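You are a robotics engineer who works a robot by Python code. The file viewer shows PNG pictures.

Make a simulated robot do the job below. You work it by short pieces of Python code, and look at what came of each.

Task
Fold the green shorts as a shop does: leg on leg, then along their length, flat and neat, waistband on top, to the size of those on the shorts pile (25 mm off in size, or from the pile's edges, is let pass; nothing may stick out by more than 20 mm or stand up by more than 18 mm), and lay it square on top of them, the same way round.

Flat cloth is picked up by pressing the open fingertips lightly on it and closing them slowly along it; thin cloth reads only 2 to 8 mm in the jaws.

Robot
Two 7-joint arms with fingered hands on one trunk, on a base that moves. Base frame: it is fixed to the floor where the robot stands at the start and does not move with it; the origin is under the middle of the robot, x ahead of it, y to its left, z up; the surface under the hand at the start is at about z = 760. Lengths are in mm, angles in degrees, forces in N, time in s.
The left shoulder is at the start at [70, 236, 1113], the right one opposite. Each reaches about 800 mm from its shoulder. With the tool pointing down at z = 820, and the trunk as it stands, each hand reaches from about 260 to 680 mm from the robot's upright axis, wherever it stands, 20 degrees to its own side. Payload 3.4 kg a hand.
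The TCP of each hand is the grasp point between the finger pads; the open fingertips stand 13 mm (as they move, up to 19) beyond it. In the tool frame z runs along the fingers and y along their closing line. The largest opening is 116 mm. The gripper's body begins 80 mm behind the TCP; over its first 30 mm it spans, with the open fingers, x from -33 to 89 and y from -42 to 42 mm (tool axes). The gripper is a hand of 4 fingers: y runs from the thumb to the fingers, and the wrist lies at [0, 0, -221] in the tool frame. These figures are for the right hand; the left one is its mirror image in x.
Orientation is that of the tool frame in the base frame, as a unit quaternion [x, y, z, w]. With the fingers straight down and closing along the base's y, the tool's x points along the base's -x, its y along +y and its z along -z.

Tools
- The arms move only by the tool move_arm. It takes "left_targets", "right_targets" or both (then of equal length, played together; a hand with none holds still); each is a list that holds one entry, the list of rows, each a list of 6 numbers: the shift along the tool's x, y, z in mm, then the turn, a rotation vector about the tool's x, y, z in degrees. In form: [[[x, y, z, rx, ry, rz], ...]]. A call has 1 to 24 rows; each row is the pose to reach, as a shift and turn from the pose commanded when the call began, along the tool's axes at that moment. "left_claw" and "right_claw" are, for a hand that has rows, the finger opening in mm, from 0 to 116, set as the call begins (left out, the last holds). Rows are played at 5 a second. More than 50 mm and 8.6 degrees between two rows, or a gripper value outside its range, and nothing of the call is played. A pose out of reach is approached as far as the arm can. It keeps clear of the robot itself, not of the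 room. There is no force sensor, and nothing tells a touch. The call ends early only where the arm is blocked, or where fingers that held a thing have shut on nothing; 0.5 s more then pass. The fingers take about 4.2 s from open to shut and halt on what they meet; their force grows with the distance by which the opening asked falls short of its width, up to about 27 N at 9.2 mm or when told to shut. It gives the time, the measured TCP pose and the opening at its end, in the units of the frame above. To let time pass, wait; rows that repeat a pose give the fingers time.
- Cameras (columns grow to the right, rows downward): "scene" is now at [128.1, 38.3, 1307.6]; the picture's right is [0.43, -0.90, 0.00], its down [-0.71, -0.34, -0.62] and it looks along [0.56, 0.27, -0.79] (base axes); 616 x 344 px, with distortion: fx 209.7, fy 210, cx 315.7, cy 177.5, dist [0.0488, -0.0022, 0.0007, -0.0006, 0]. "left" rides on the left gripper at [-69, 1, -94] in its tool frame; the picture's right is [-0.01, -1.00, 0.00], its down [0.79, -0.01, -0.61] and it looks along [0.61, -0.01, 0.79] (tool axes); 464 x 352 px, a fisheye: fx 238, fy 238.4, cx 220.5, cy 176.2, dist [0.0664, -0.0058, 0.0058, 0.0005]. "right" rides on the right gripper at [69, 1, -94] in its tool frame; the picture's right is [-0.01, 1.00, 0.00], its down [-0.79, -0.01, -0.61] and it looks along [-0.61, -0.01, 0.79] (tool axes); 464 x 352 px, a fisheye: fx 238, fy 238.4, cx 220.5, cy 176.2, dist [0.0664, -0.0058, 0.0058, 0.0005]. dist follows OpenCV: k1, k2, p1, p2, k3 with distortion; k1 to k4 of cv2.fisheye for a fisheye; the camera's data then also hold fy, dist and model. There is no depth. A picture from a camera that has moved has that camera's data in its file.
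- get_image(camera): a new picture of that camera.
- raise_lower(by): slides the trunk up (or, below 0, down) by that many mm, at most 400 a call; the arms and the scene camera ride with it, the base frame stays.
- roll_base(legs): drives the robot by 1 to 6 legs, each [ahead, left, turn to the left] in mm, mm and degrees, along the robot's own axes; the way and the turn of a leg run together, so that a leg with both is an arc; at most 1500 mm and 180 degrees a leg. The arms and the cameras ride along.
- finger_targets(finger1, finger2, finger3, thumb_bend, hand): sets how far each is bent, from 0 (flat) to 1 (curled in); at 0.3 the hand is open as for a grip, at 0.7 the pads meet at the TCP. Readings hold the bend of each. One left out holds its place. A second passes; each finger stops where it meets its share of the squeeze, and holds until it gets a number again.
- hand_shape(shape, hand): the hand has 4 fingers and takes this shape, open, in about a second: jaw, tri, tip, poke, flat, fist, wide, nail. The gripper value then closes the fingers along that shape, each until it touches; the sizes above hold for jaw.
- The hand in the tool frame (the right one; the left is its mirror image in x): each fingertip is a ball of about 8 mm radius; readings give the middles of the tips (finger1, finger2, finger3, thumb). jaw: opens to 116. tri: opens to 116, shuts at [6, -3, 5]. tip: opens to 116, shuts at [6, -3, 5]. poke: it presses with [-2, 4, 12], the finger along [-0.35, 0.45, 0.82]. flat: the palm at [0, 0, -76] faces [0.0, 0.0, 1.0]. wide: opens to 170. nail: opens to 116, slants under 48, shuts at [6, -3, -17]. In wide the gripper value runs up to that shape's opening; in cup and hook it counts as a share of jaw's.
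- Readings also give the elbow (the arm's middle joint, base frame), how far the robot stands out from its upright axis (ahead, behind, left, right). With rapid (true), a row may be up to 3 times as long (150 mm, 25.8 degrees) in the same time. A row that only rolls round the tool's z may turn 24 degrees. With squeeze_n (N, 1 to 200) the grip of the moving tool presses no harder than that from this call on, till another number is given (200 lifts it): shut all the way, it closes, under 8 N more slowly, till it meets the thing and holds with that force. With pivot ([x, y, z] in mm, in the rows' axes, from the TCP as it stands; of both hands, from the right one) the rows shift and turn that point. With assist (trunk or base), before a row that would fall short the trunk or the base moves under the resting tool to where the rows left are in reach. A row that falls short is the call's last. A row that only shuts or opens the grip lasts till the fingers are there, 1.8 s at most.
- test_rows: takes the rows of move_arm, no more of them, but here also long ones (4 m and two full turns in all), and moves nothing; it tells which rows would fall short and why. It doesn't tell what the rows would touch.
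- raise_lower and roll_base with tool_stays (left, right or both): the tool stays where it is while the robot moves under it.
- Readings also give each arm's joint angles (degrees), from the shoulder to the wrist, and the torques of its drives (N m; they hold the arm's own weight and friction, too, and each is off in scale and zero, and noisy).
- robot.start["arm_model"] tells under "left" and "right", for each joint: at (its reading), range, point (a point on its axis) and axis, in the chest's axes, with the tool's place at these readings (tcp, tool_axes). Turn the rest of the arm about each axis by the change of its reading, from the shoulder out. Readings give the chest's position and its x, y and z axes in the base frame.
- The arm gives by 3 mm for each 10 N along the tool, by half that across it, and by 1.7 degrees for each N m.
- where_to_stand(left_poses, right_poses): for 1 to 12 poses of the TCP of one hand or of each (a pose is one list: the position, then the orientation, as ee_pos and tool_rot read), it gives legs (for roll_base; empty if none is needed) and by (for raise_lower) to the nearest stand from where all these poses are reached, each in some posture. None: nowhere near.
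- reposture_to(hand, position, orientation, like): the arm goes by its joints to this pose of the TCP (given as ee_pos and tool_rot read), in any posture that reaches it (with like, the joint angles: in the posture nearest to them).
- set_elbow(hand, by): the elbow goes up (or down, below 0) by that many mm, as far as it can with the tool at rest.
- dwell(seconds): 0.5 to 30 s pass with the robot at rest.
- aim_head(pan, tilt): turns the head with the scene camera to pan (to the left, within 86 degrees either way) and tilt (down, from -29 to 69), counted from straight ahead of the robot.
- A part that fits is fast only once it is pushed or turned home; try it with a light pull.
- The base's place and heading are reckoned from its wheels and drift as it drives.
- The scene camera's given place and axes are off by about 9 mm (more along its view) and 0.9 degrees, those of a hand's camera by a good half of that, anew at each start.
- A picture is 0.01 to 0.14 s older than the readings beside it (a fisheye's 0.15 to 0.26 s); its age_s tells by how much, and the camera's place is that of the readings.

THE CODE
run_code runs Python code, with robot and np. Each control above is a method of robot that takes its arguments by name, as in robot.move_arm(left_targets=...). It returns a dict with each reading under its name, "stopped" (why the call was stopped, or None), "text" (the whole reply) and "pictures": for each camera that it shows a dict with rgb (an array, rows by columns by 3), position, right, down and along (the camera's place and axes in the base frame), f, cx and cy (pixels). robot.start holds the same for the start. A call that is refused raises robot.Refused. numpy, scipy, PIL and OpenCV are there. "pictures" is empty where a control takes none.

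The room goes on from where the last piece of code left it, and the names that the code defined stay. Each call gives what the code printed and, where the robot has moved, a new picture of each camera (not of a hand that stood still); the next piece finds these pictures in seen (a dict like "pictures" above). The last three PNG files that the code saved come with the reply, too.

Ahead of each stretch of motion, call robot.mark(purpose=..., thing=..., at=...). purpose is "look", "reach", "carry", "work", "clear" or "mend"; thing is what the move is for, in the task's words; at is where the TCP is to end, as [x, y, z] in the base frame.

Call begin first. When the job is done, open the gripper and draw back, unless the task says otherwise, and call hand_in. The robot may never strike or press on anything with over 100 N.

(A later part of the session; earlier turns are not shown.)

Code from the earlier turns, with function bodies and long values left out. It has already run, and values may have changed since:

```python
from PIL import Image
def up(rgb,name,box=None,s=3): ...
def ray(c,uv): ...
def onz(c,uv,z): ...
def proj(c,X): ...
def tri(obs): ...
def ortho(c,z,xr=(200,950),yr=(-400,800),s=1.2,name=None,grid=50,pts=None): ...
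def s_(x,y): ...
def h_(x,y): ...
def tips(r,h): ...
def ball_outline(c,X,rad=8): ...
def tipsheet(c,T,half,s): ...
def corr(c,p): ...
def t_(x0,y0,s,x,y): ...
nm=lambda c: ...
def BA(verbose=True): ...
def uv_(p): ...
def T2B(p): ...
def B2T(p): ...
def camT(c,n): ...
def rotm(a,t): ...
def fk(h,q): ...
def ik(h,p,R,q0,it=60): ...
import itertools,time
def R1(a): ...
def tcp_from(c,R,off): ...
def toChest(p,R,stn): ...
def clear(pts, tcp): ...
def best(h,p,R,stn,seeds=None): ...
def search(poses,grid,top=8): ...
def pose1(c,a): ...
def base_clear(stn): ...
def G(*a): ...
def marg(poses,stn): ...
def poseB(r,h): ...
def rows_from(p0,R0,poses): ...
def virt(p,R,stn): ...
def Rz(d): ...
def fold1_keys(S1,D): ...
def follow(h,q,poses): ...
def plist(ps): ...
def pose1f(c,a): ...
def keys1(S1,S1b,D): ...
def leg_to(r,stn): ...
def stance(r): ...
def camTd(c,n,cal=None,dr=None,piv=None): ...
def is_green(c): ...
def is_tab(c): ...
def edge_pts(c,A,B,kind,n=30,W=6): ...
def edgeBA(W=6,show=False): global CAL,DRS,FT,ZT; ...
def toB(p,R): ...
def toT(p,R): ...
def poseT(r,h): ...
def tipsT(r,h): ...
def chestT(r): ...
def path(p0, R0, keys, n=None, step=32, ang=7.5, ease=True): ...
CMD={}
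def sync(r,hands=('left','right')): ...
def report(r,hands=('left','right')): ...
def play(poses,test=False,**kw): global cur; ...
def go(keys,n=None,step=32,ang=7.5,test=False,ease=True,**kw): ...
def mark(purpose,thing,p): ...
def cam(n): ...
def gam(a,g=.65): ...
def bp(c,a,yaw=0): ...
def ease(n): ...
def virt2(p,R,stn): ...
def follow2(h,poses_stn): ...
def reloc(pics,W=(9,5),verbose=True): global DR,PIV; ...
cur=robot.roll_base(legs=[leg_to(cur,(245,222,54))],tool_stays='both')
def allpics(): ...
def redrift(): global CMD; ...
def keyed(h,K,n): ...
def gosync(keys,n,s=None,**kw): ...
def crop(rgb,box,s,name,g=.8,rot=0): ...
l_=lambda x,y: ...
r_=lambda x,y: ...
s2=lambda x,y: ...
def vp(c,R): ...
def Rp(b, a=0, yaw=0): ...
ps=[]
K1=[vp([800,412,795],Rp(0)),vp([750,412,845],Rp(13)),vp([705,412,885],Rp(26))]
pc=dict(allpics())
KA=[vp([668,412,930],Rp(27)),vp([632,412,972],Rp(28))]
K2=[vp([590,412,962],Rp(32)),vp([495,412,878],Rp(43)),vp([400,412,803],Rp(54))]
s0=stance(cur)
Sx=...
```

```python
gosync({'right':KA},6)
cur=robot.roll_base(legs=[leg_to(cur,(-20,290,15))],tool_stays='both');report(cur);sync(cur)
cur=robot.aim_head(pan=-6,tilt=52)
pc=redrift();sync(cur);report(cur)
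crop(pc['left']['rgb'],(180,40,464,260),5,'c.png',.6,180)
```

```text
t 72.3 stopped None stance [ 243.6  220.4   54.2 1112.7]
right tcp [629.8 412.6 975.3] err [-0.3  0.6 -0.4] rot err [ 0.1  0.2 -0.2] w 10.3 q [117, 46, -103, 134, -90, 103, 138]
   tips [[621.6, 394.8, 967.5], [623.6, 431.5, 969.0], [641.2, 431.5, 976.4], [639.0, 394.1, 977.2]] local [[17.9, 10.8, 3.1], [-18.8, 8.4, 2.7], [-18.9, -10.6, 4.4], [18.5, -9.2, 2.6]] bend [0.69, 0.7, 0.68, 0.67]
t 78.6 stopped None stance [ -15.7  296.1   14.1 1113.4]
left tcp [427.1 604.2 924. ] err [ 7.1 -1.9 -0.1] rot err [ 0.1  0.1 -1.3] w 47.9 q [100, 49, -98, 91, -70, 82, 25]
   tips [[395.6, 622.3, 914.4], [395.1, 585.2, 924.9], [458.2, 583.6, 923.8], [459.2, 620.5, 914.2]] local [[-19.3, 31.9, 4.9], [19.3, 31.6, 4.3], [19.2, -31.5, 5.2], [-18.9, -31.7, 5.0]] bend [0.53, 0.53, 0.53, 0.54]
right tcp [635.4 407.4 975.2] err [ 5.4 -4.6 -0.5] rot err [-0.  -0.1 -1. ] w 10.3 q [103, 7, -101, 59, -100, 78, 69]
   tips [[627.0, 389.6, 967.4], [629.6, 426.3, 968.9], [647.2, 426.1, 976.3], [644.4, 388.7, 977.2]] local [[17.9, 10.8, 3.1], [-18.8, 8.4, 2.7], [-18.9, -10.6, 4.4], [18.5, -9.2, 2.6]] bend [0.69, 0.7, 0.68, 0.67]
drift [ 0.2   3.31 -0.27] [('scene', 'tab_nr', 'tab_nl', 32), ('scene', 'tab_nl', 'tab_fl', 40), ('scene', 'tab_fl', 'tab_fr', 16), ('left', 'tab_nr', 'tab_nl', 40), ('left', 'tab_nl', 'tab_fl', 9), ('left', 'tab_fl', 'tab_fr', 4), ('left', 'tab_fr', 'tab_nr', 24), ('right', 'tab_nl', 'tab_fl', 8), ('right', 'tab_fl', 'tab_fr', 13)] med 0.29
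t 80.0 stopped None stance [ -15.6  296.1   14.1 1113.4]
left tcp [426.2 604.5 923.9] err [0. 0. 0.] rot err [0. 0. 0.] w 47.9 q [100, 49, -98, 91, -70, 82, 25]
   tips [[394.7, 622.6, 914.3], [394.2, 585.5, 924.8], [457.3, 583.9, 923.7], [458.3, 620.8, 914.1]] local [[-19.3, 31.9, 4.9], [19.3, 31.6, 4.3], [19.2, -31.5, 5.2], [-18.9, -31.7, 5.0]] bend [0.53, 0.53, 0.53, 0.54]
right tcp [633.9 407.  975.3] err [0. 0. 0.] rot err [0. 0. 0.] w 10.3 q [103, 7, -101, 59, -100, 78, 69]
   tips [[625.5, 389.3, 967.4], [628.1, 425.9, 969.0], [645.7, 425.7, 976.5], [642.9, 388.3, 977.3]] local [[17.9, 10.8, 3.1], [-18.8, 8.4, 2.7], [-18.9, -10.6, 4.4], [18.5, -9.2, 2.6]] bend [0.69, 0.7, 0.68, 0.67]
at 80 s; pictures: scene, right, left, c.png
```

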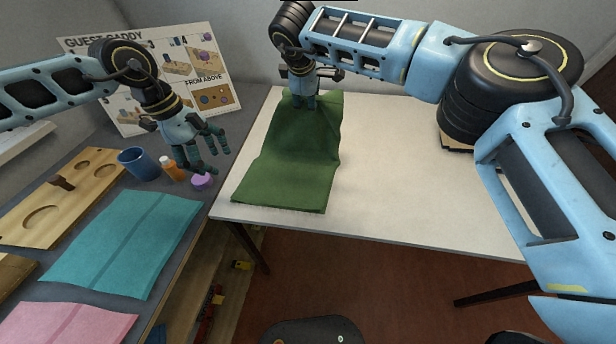

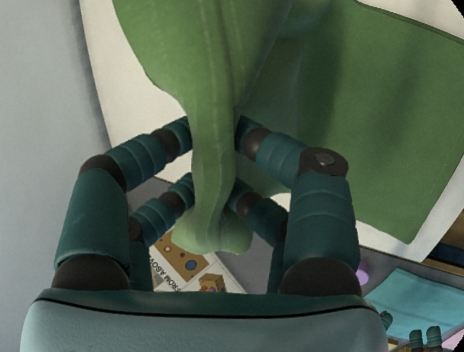

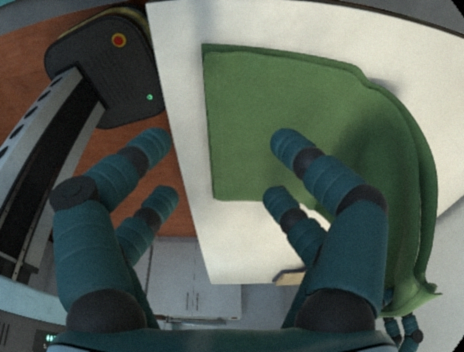

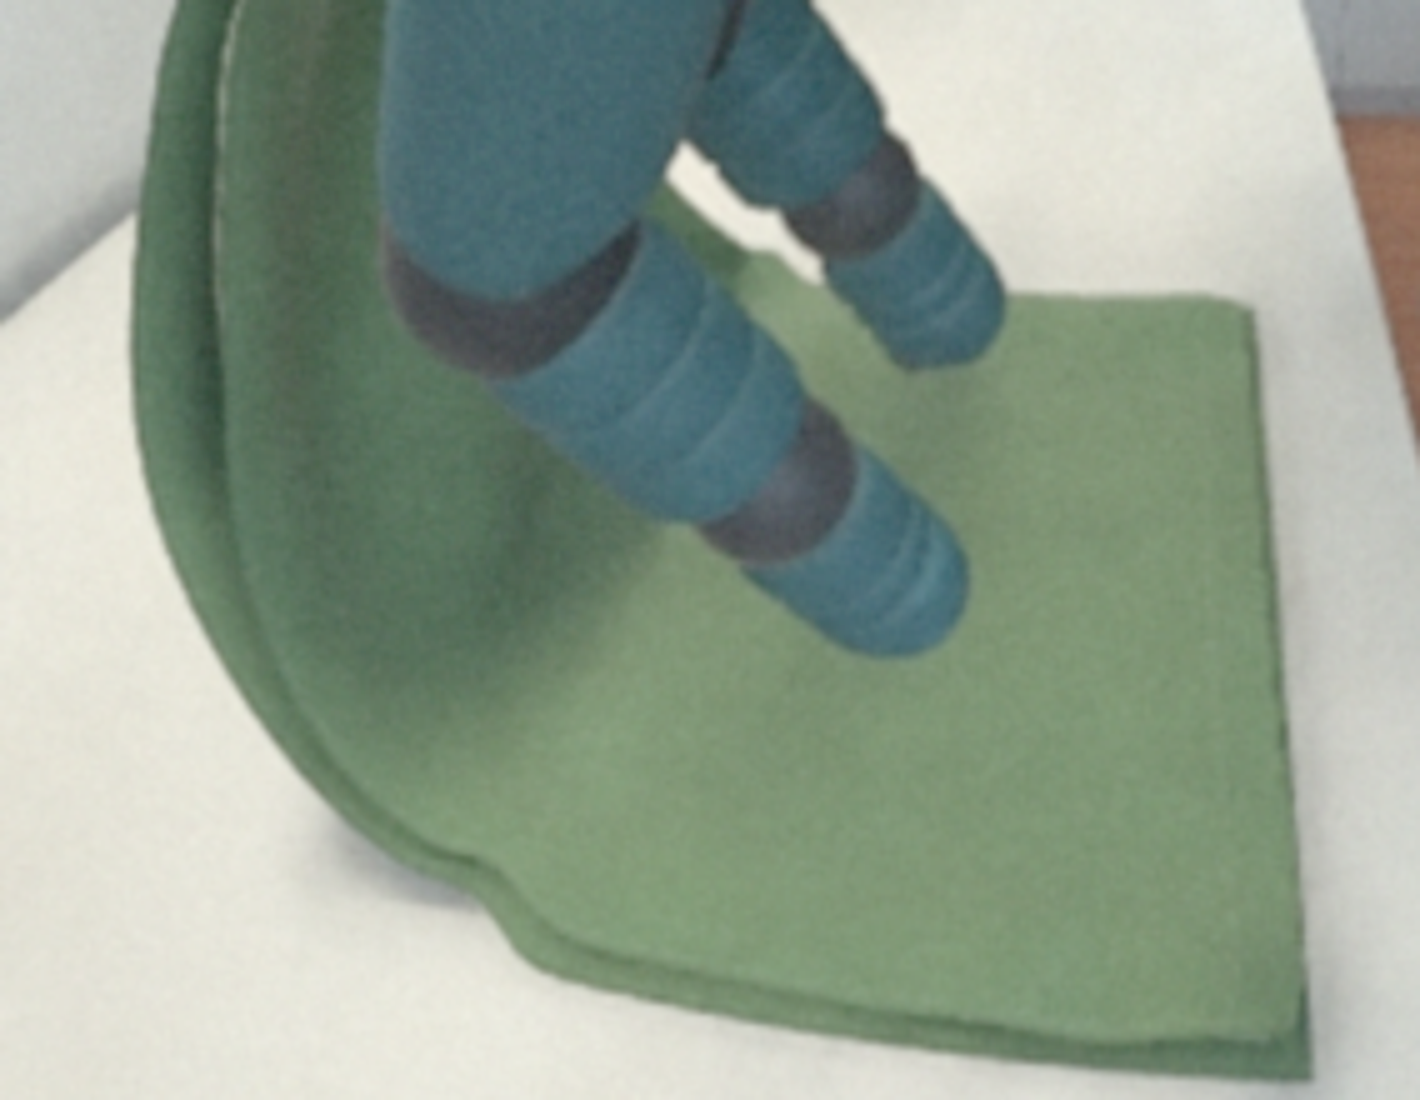

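```python
mark('work','green shorts, waistband over the legs',K2[-1][0])
gosync({'right':[vp([588,410,958],Rp(32)),vp([495,412,872],Rp(43)),vp([404,412,803],Rp(54))]},15)
pc=dict(allpics())
crop(pc['scene']['rgb'],(200,110,380,240),7,'a.png')
crop(pc['left']['rgb'],(120,30,464,300),4,'b.png',.6,180)
Image.fromarray(np.hstack([gam(ortho(camTd(pc[n],n),770,(300,680),(250,660),1.5),.8) for n in pc])).save('c.png')
```

```text
t 84.2 stopped None stance [ -15.7  296.1   14.1 1114. ]
right tcp [400.4 410.8 805.7] err [-0.2 -1.2  0.2] rot err [-0.2  0.2  0.1] w 10.3 q [91, -4, -123, 108, -140, 97, 138]
   tips [[396.6, 392.9, 795.2], [397.5, 429.4, 796.8], [412.2, 429.8, 812.5], [408.0, 392.3, 811.7]] local [[17.9, 10.8, 3.1], [-18.6, 8.8, 2.9], [-19.0, -12.5, 5.5], [18.5, -9.2, 2.6]] bend [0.69, 0.71, 0.67, 0.67]
at 84 s; pictures: scene, right, a.png, b.png, c.png
```

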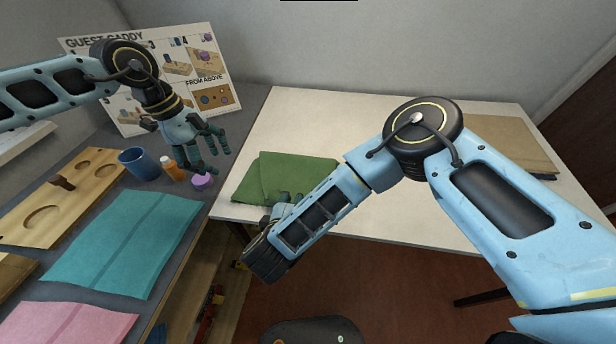

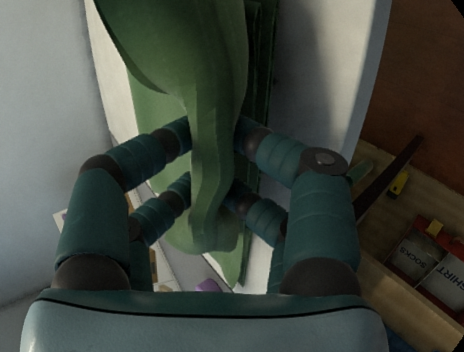

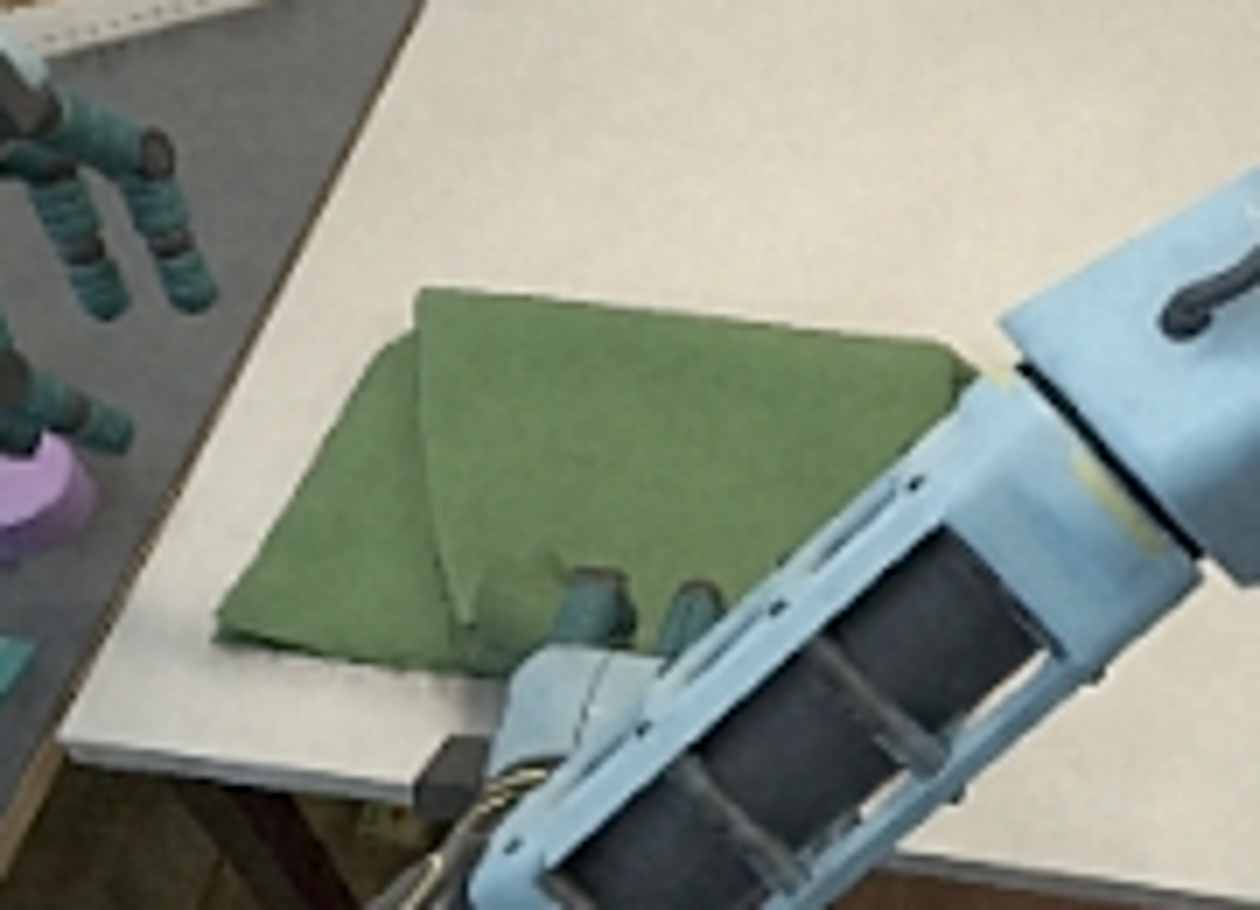

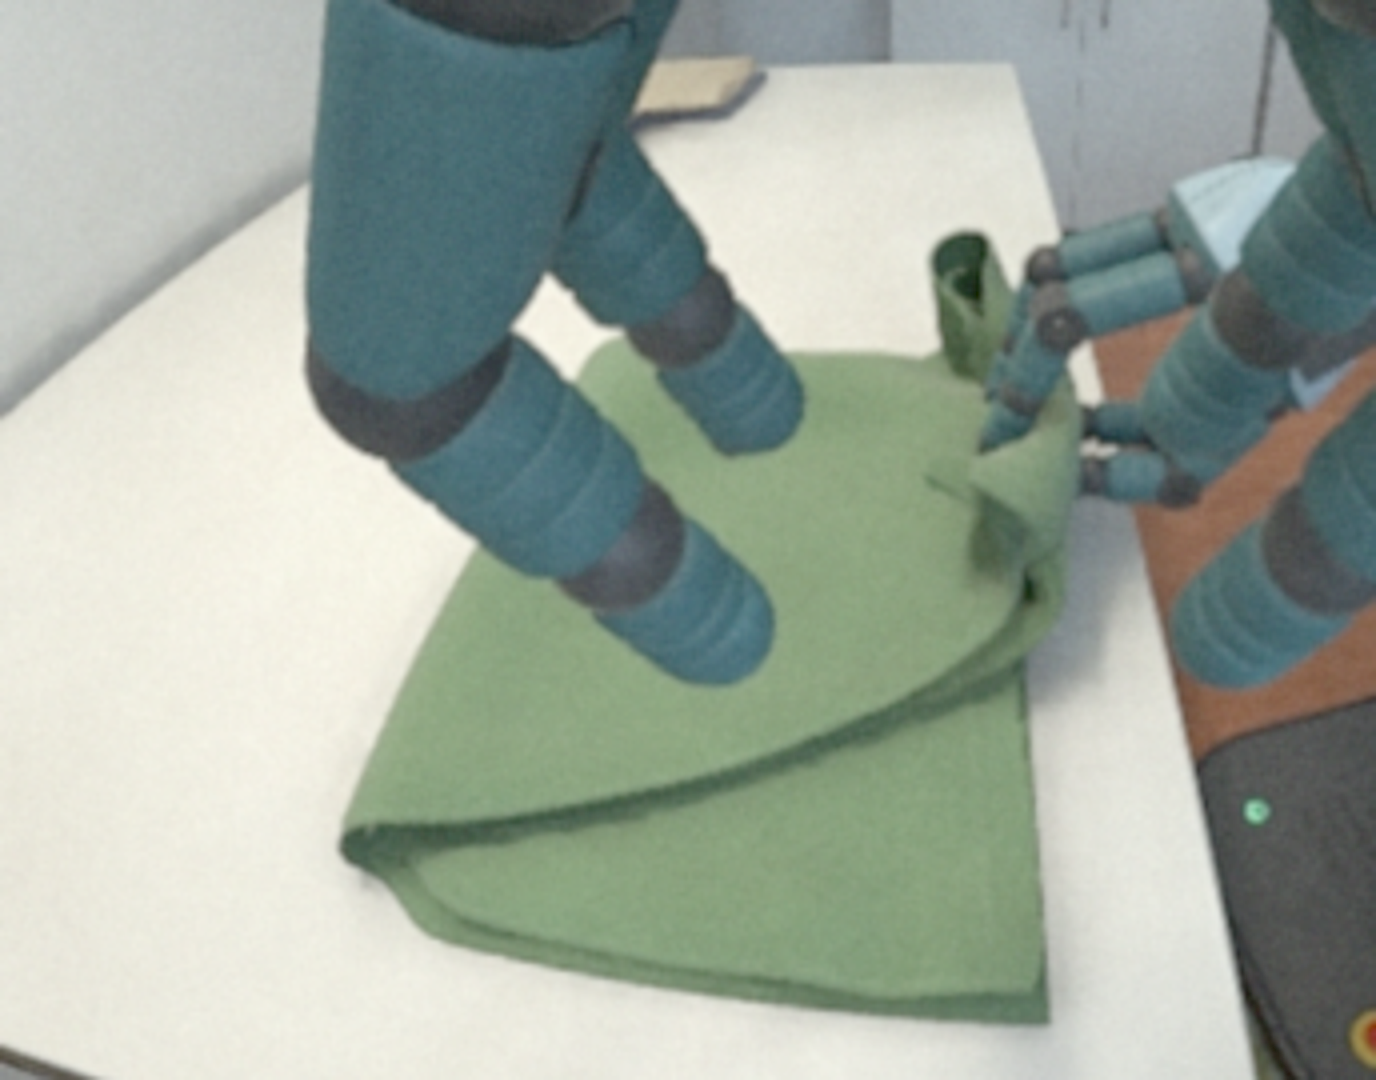

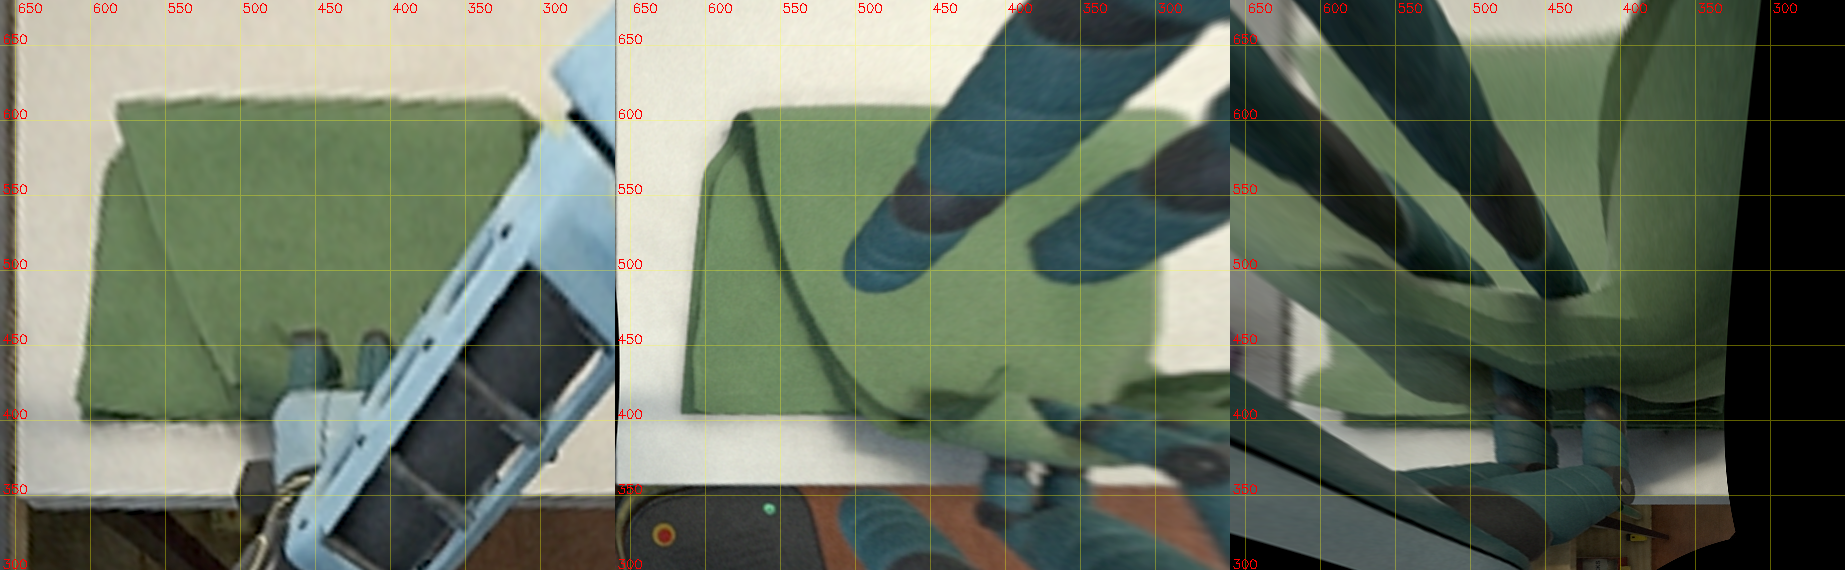

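```python
mark('clear','green shorts',vp([335,405,900],Rp(25))[0])
play({'right':[vp([404-11*t,412,803],Rp(54)) for t in ease(3)]})
gosync({'right':[vp([385,412,806],Rp(54)),vp([362,412,815],Rp(48)),vp([335,410,828],Rp(39)),vp([340,400,900],Rp(24))]},14,s=[0,4,7,9.5,13],right_claw=56)
pc=dict(allpics())
crop(pc['scene']['rgb'],(200,110,380,240),7,'a.png')
crop(pc['left']['rgb'],(100,30,444,300),4,'b.png',.6,180)
Image.fromarray(np.hstack([gam(ortho(camTd(pc[n],n),770,(300,680),(250,660),1.5),.8) for n in pc])).save('c.png')
```

```text
t 85.2 stopped None stance [ -15.7  296.1   14.1 1114. ]
right tcp [389.7 410.6 805.5] err [ 0.1 -1.4  0. ] rot err [-0.2  0.2  0.1] w 10.3 q [90, -5, -123, 109, -140, 99, 139]
   tips [[385.9, 392.6, 795.0], [386.9, 429.1, 796.6], [401.5, 429.6, 812.3], [397.3, 392.1, 811.5]] local [[17.9, 10.8, 3.1], [-18.6, 8.8, 2.9], [-19.0, -12.5, 5.5], [18.5, -9.2, 2.6]] bend [0.69, 0.71, 0.67, 0.67]
t 89.3 stopped None stance [ -15.7  296.1   14.1 1113.9]
right tcp [338.3 398.7 903.7] err [ 0.  -1.3 -0.1] rot err [ 0.1 -0.1  0.1] w 56.6 q [95, 12, -95, 120, -108, 97, 121]
   tips [[307.4, 379.9, 883.5], [307.1, 417.4, 885.3], [373.7, 418.0, 914.2], [372.9, 378.8, 913.9]] local [[18.8, 36.5, 5.7], [-18.7, 36.0, 4.1], [-19.3, -36.6, 4.9], [19.9, -35.7, 4.8]] bend [0.5, 0.51, 0.5, 0.5]
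at 89 s; pictures: scene, right, a.png, b.png, c.png
```

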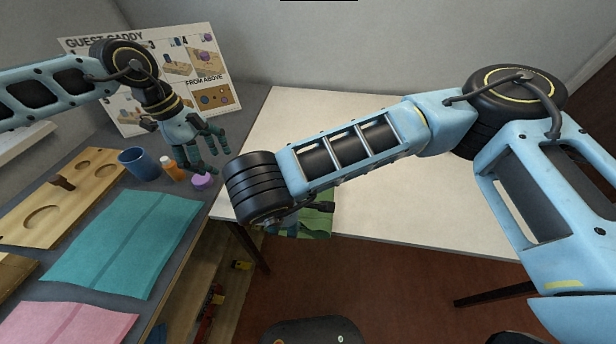

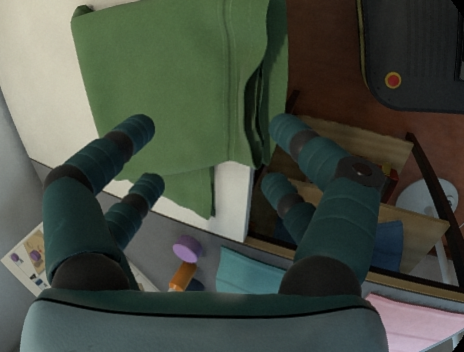

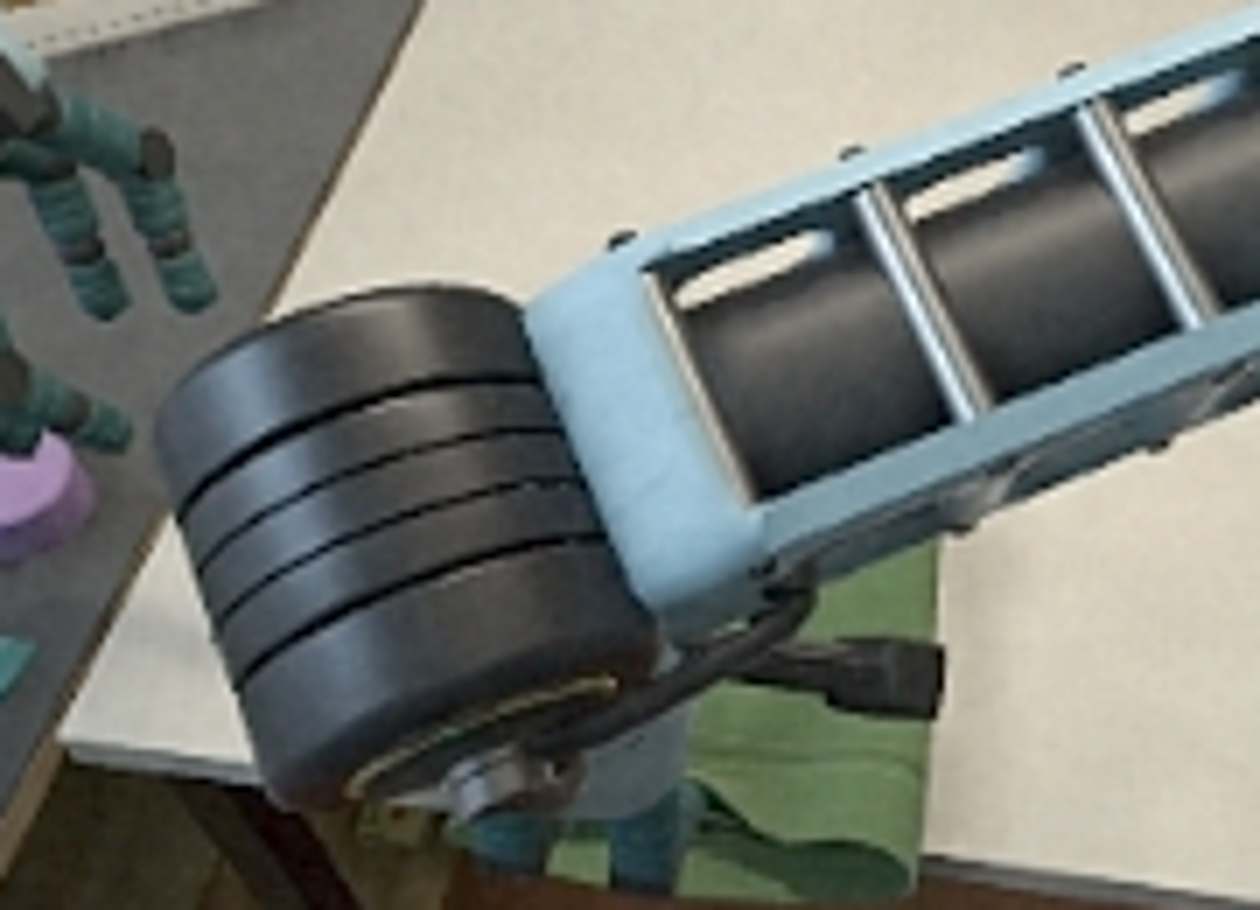

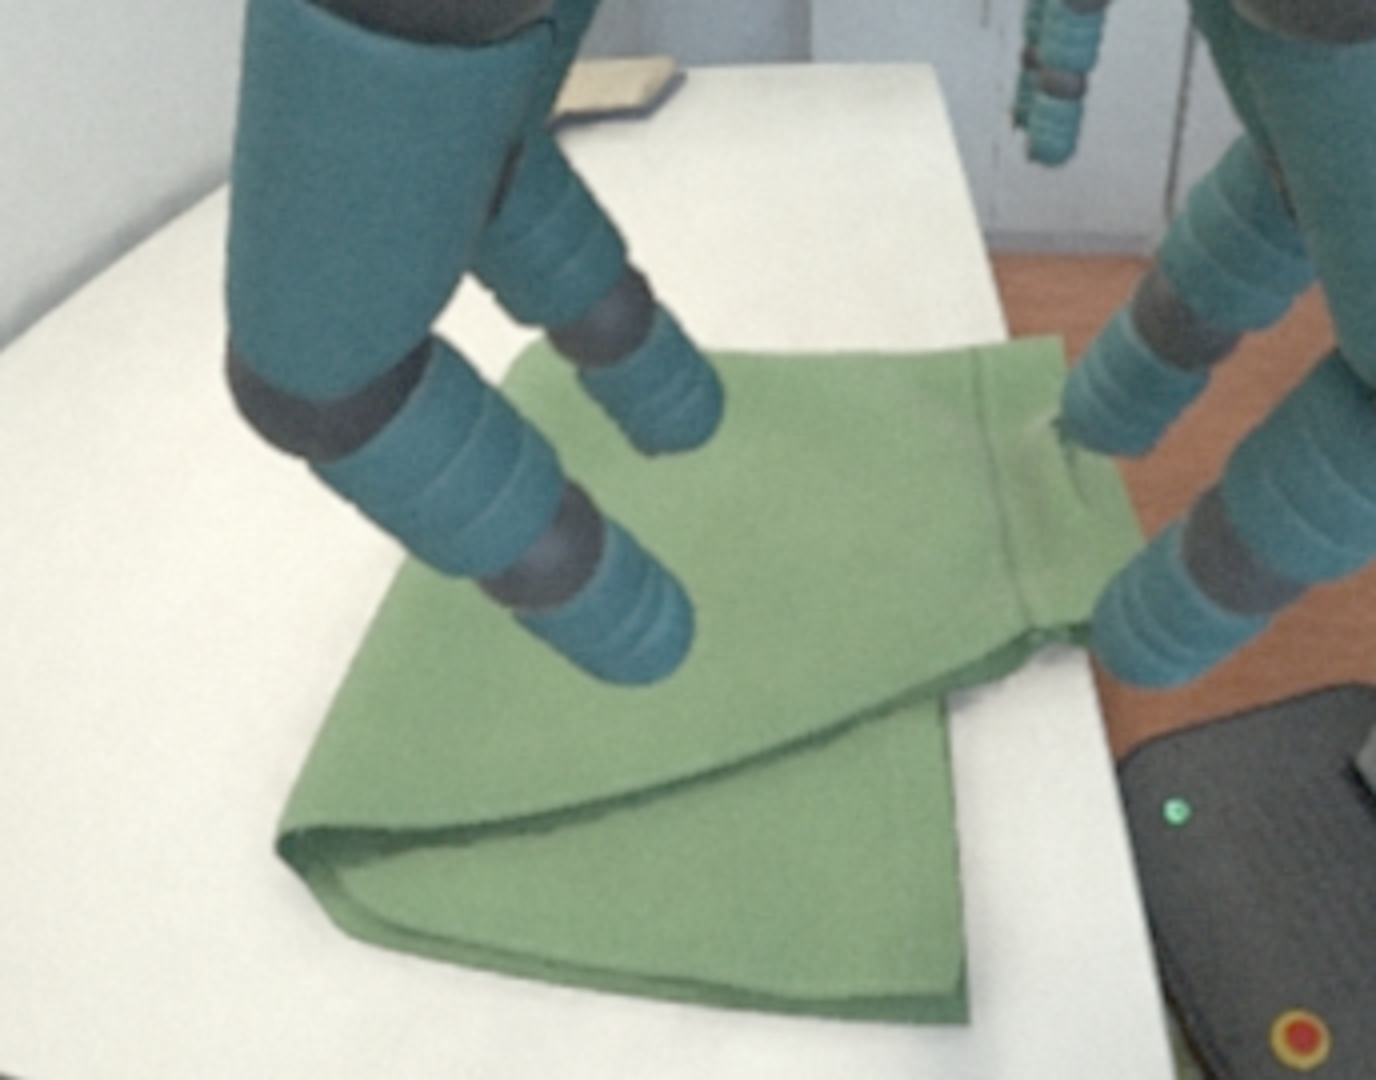

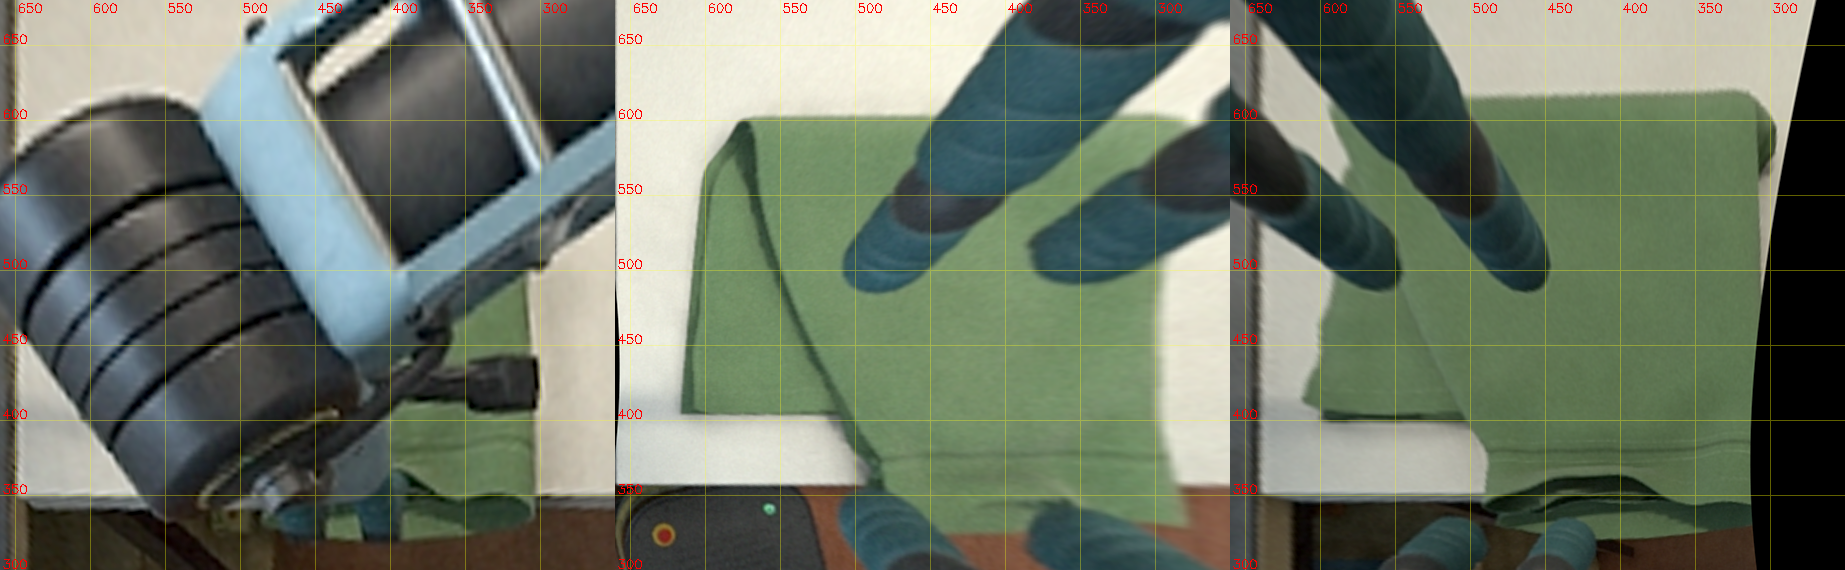

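```python
im=Image.fromarray(pc['right']['rgb']).crop((60,0,330,230)).rotate(-90,expand=True);im=im.resize((im.width*5,im.height*5),Image.BICUBIC);Image.fromarray(gam(im,.6)).save('a.png')
print(camTd(pc['right'],'right')['position'])
SEEDS={'left':[[95,40,-98,90,-70,82,25]],'right':[[95,30,-100,80,-90,80,80]]}
def GG(*a): return [s for s in itertools.product(*a) if base_clear(s)>50]
print('grip');search([('right',*vp([585,360,774],Rp(-11))),('left',*vp([585,540,774],Rp(-11)))],GG([100,140,180,220],[280,320],[0,8,16],[1113]),6)
for b in(10,18):
    print('place',b);search([('right',*vp([880,-305,802],Rp(b))),('left',*vp([880,-125,802],Rp(b)))],GG([240,265,290],[-90,-70,-50],[-20,-12,-5],[1113]),5)
print('hang');search([('right',*vp([610,-305,1060],Rp(5))),('left',*vp([610,-125,1060],Rp(5)))],GG([240,265,290],[-90,-70,-50],[-20,-12,-5],[1113]),5);
```

```text
[291.09617971 326.42766463 993.3301989 ]
grip
33 (180, 320, 8, 1113) [([81, 18, -100, 89, -87, 79, 78], 239, 1068), ([83, 39, -102, 96, -89, 82, 48], 271, 1080)]
33 (220, 280, 16, 1113) [([81, 23, -101, 99, -90, 77, 92], 233, 1066), ([83, 38, -103, 97, -89, 82, 44], 265, 1082)]
33 (180, 320, 16, 1113) [([81, 30, -100, 98, -89, 78, 83], 248, 1068), ([84, 26, -103, 85, -86, 82, 43], 257, 1080)]
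33 (220, 280, 8, 1113) [([81, 11, -101, 90, -88, 78, 86], 225, 1065), ([81, 51, -101, 106, -92, 82, 47], 270, 1080)]
33 (180, 280, 8, 1113) [([81, 10, -100, 80, -86, 79, 78], 229, 1065), ([82, 45, -101, 96, -89, 82, 43], 281, 1081)]
33 (140, 320, 8, 1113) [([81, 15, -100, 78, -85, 80, 70], 239, 1067), ([83, 33, -101, 83, -86, 82, 42], 272, 1079)]
place 10
37 (290, -70, -12, 1113) [([83, 15, -96, 53, -96, 71, 28], 240, 1077), ([85, 14, -100, 64, -98, 73, 65], 237, 1088)]
32 (290, -50, -12, 1113) [([83, 17, -95, 53, -96, 71, 26], 244, 1077), ([85, 9, -100, 59, -98, 74, 64], 228, 1085)]
29 (265, -70, -12, 1113) [([82, 6, -94, 36, -94, 71, 19], 222, 1073), ([84, 10, -99, 53, -97, 73, 58], 229, 1083)]
28 (265, -50, -12, 1113) [([82, 8, -94, 36, -94, 71, 17], 226, 1073), ([84, 5, -99, 47, -97, 74, 57], 220, 1080)]
22 (290, -70, -5, 1113) [([83, 30, -96, 67, -98, 71, 35], 269, 1081), ([84, -1, -99, 48, -97, 74, 57], 210, 1080)]
place 18
40 (290, -70, -12, 1113) [([83, 22, -97, 67, -104, 64, 37], 254, 1077), ([86, 17, -103, 74, -107, 70, 74], 243, 1091)]
37 (265, -70, -12, 1113) [([82, 16, -96, 55, -101, 64, 31], 242, 1073), ([85, 14, -102, 65, -106, 69, 69], 238, 1087)]
35 (290, -50, -12, 1113) [([82, 24, -96, 67, -103, 64, 35], 259, 1076), ([86, 12, -103, 69, -107, 70, 74], 235, 1089)]
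33 (265, -50, -12, 1113) [([82, 18, -95, 55, -101, 63, 29], 246, 1073), ([85, 10, -101, 60, -105, 69, 68], 229, 1085)]
31 (240, -70, -12, 1113) [([81, 8, -94, 40, -99, 63, 22], 225, 1069), ([84, 10, -100, 55, -104, 68, 62], 230, 1082)]
hang
22 (240, -70, -20, 1113) [([122, 35, -96, 102, -66, 93, 48], 224, 1237), ([127, 33, -96, 113, -61, 92, 98], 182, 1260)]
21 (240, -50, -20, 1113) [([121, 37, -96, 102, -66, 94, 45], 231, 1233), ([127, 29, -97, 109, -60, 91, 98], 184, 1264)]
21 (265, -50, -20, 1113) [([122, 41, -95, 109, -65, 94, 48], 221, 1231), ([128, 28, -95, 112, -59, 91, 102], 170, 1270)]
20 (290, -50, -20, 1113) [([123, 45, -94, 114, -64, 95, 50], 209, 1229), ([129, 27, -94, 115, -57, 90, 106], 156, 1276)]
19 (240, -70, -12, 1113) [([123, 46, -96, 111, -66, 96, 53], 228, 1224), ([126, 23, -96, 105, -60, 90, 92], 182, 1268)]
at 89 s; pictures: a.png
```

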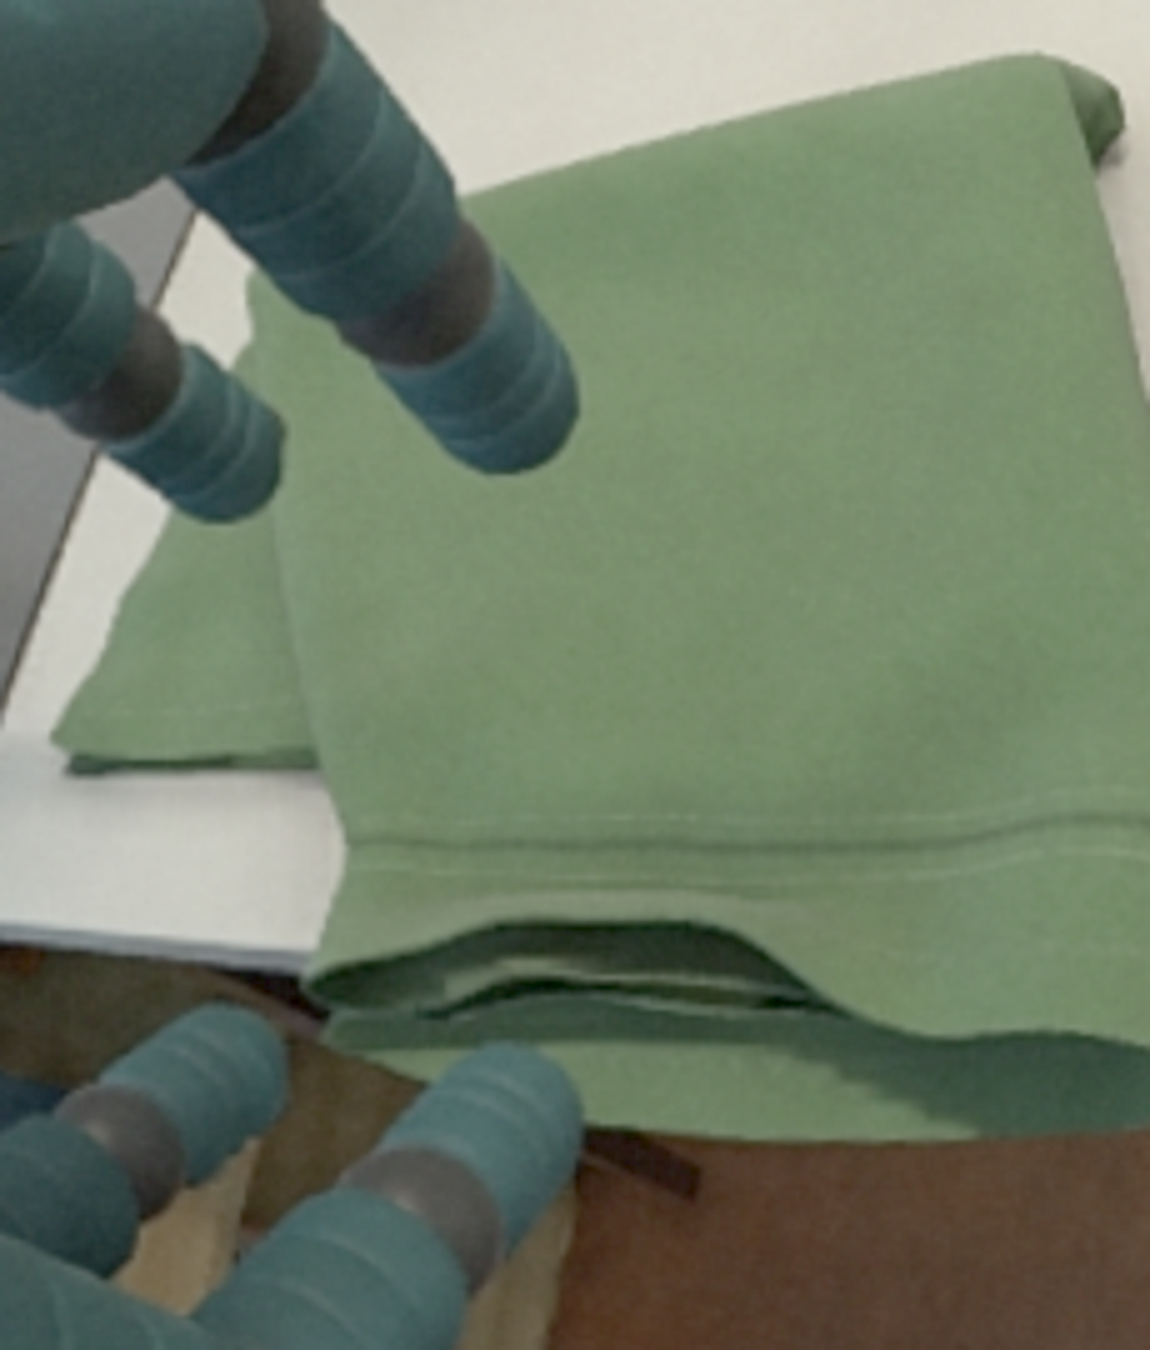

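```python
def pinpose(pin,half,b,side=+1,v=412):
    # pin: (u,z) of the resting tips; side=+1: they are the far ones
    R=Rp(b);d=np.array([np.cos(np.radians(b)),0,np.sin(np.radians(b))])
    return vp(np.array([pin[0],v,pin[1]])-side*half*d,R)
mark('mend','green shorts, curled waistband edge',pinpose((398,772),11,-4)[0])
go({'right':[vp([388,412,815],Rp(2)),pinpose((399,771.8),11,-5)]},n=10,right_claw=6)
ps=[]
for i in range(9):
    h=min(30,11+2.76*(i+1));b=np.interp(h,[11,19,25,30],[-5,-3,0,4]);ps.append(pinpose((399,771.5),h,b))
ps+=[pinpose((399,771.5),30,7)]*2
play({'right':ps},right_claw=44)
pc=dict(allpics())
crop(pc['right']['rgb'],(60,0,400,260),4,'a.png',.55,180)
crop(pc['left']['rgb'],(120,100,300,260),7,'b.png',.6,180)
```

```text
t 91.8 stopped None stance [ -15.6  296.1   14.1 1114.1]
right tcp [388.9 410.6 779.8] err [ 0.5 -1.4  2.9] rot err [-0.1 -0.1  0.1] w 6.5 q [78, 14, -96, 88, -97, 81, 89]
   tips [[377.3, 392.0, 777.1], [377.5, 429.6, 775.5], [397.9, 430.1, 774.9], [400.2, 391.6, 775.8]] local [[18.5, 11.4, 3.7], [-19.1, 11.0, 5.2], [-19.5, -9.4, 4.1], [19.0, -11.6, 3.1]] bend [0.68, 0.68, 0.69, 0.68]
t 94.2 stopped None stance [ -15.7  296.1   14.1 1114.3]
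right tcp [367.8 410.5 775.3] err [-1.  -1.5  3.3] rot err [-0.   0.1  0.3] w 17.1 q [81, 14, -102, 100, -109, 80, 104]
   tips [[358.2, 390.9, 769.7], [352.5, 429.9, 769.5], [379.8, 429.2, 774.0], [385.0, 392.2, 773.1]] local [[19.5, 10.3, 4.4], [-19.5, 15.7, 3.9], [-18.6, -11.9, 2.8], [18.4, -16.8, 4.3]] bend [0.69, 0.65, 0.68, 0.63]
at 94 s; pictures: scene, right, a.png, b.png
```

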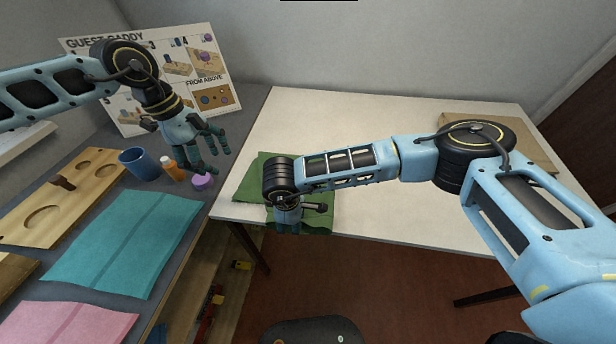

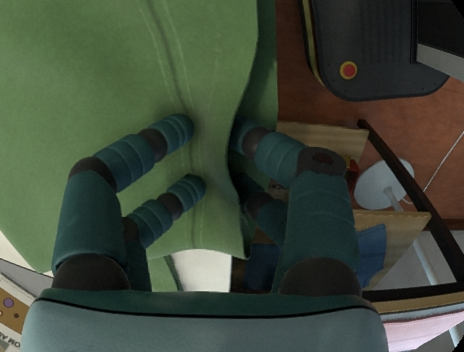

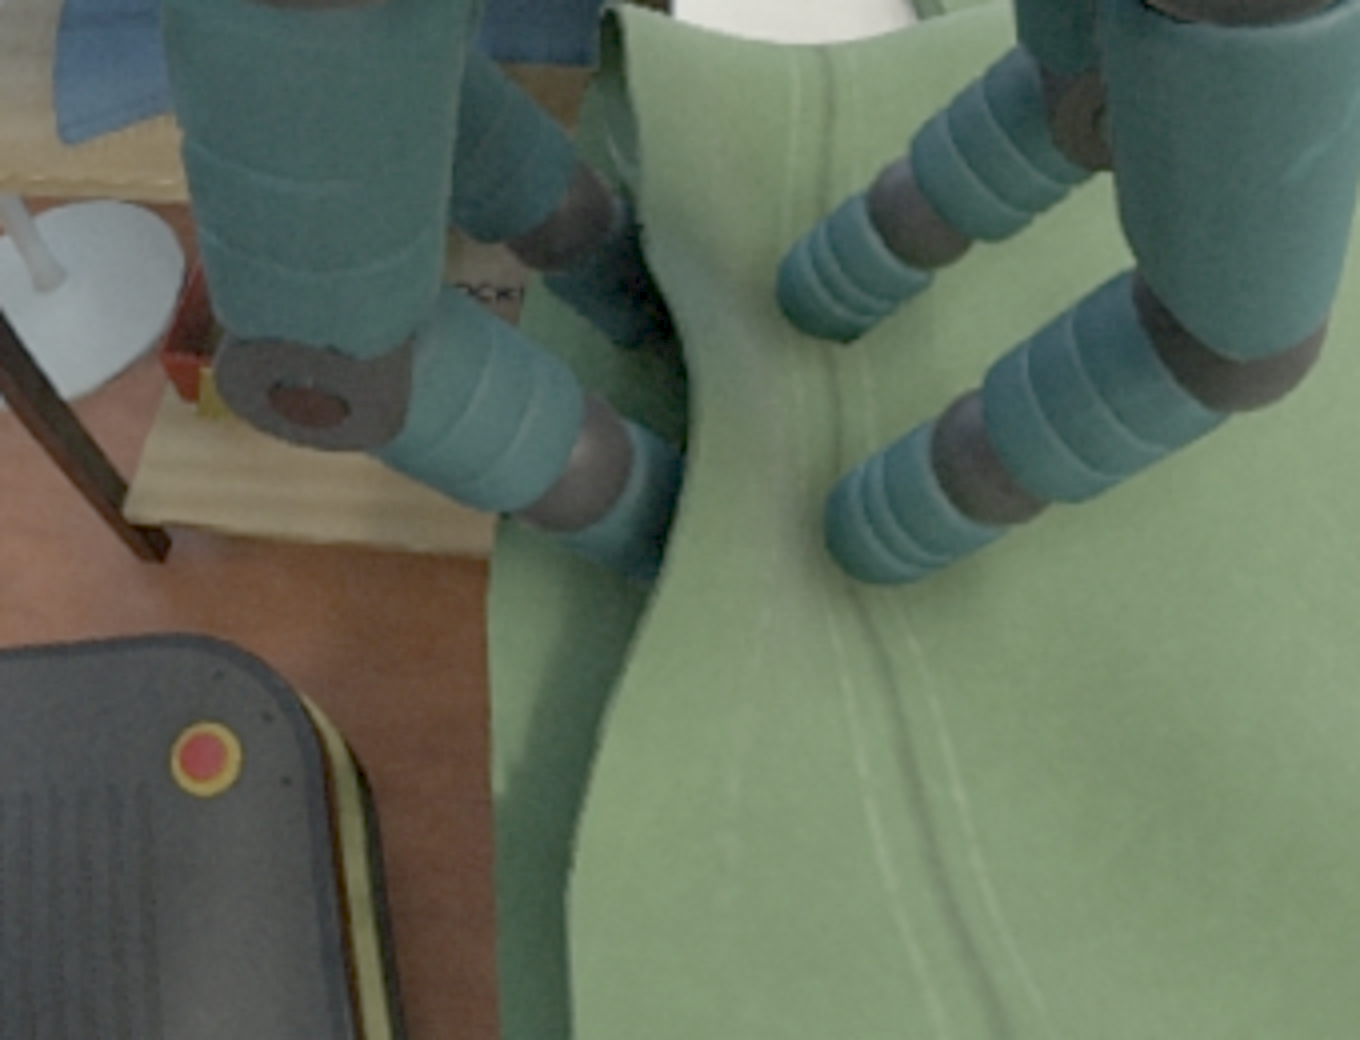

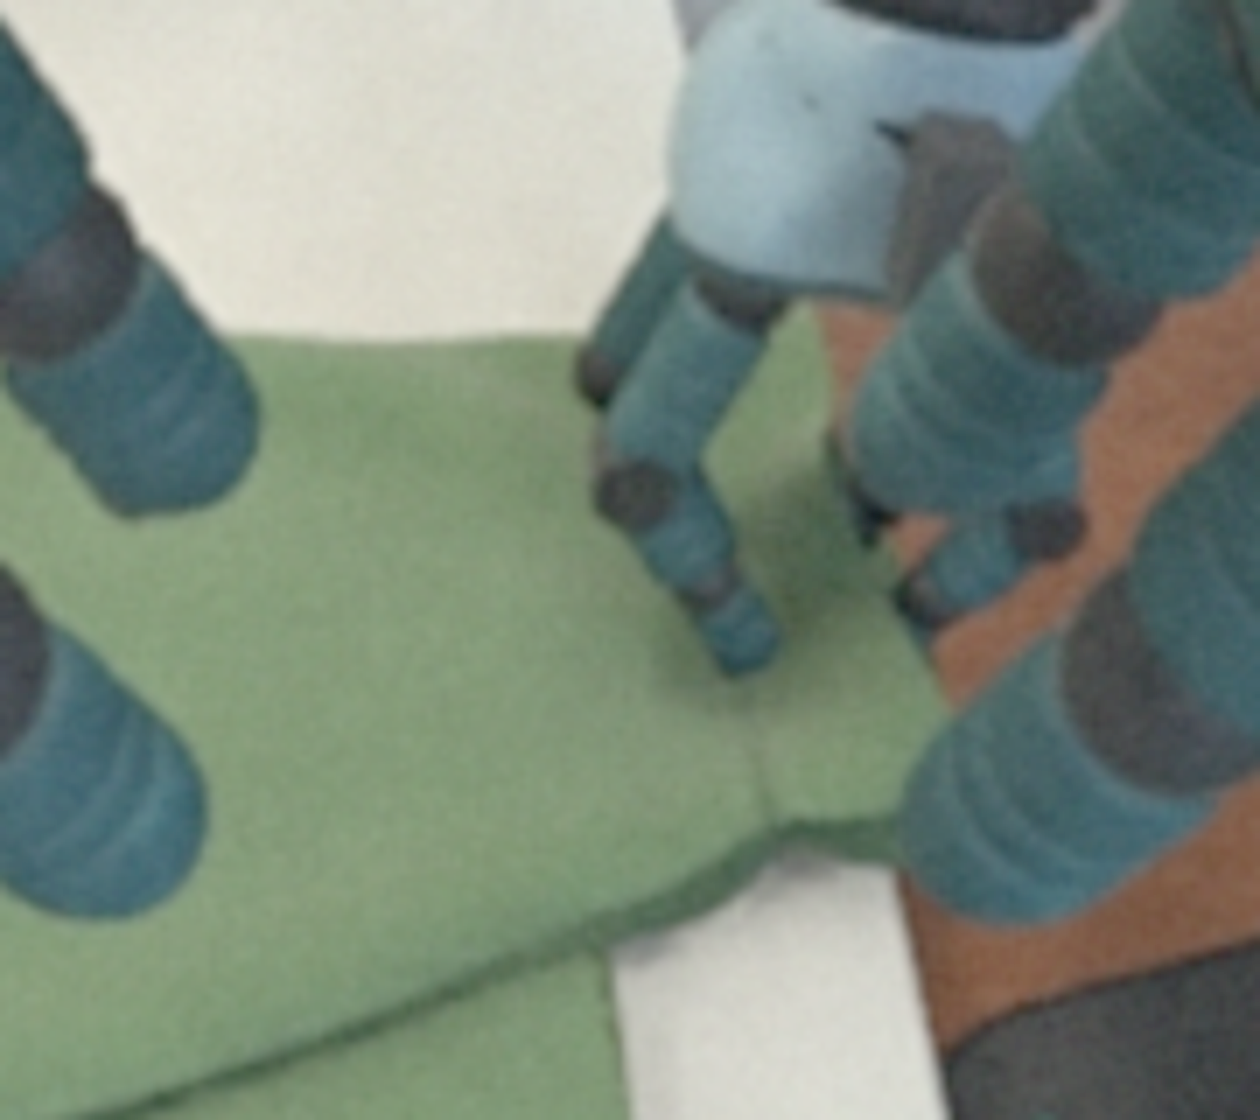

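```python
play({'right':[pinpose((399,z),30,7) for z in(774,776,777,777.5,777.5,777.5)]},right_claw=44)
pc=dict(allpics())
crop(pc['right']['rgb'],(60,0,400,260),4,'a.png',.55,180)
crop(pc['left']['rgb'],(120,100,300,260),7,'b.png',.6,180)
Image.fromarray(np.hstack([gam(ortho(camTd(pc[n],n),770,(300,680),(250,660),1.5),.8) for n in pc])).save('c.png')
```

```text
t 95.5 stopped None stance [ -15.6  296.1   14.1 1114.2]
right tcp [368.4 410.6 778.2] err [-0.3 -1.4  0.2] rot err [0.  0.2 0.2] w 15.6 q [81, 14, -101, 100, -108, 80, 104]
   tips [[358.2, 391.9, 773.5], [351.1, 429.7, 771.8], [382.5, 429.4, 775.9], [385.2, 392.0, 775.1]] local [[18.6, 10.7, 3.5], [-19.2, 17.9, 4.3], [-18.8, -13.8, 4.0], [18.6, -16.3, 5.0]] bend [0.68, 0.64, 0.66, 0.64]
at 96 s; pictures: scene, a.png, b.png, c.png
```

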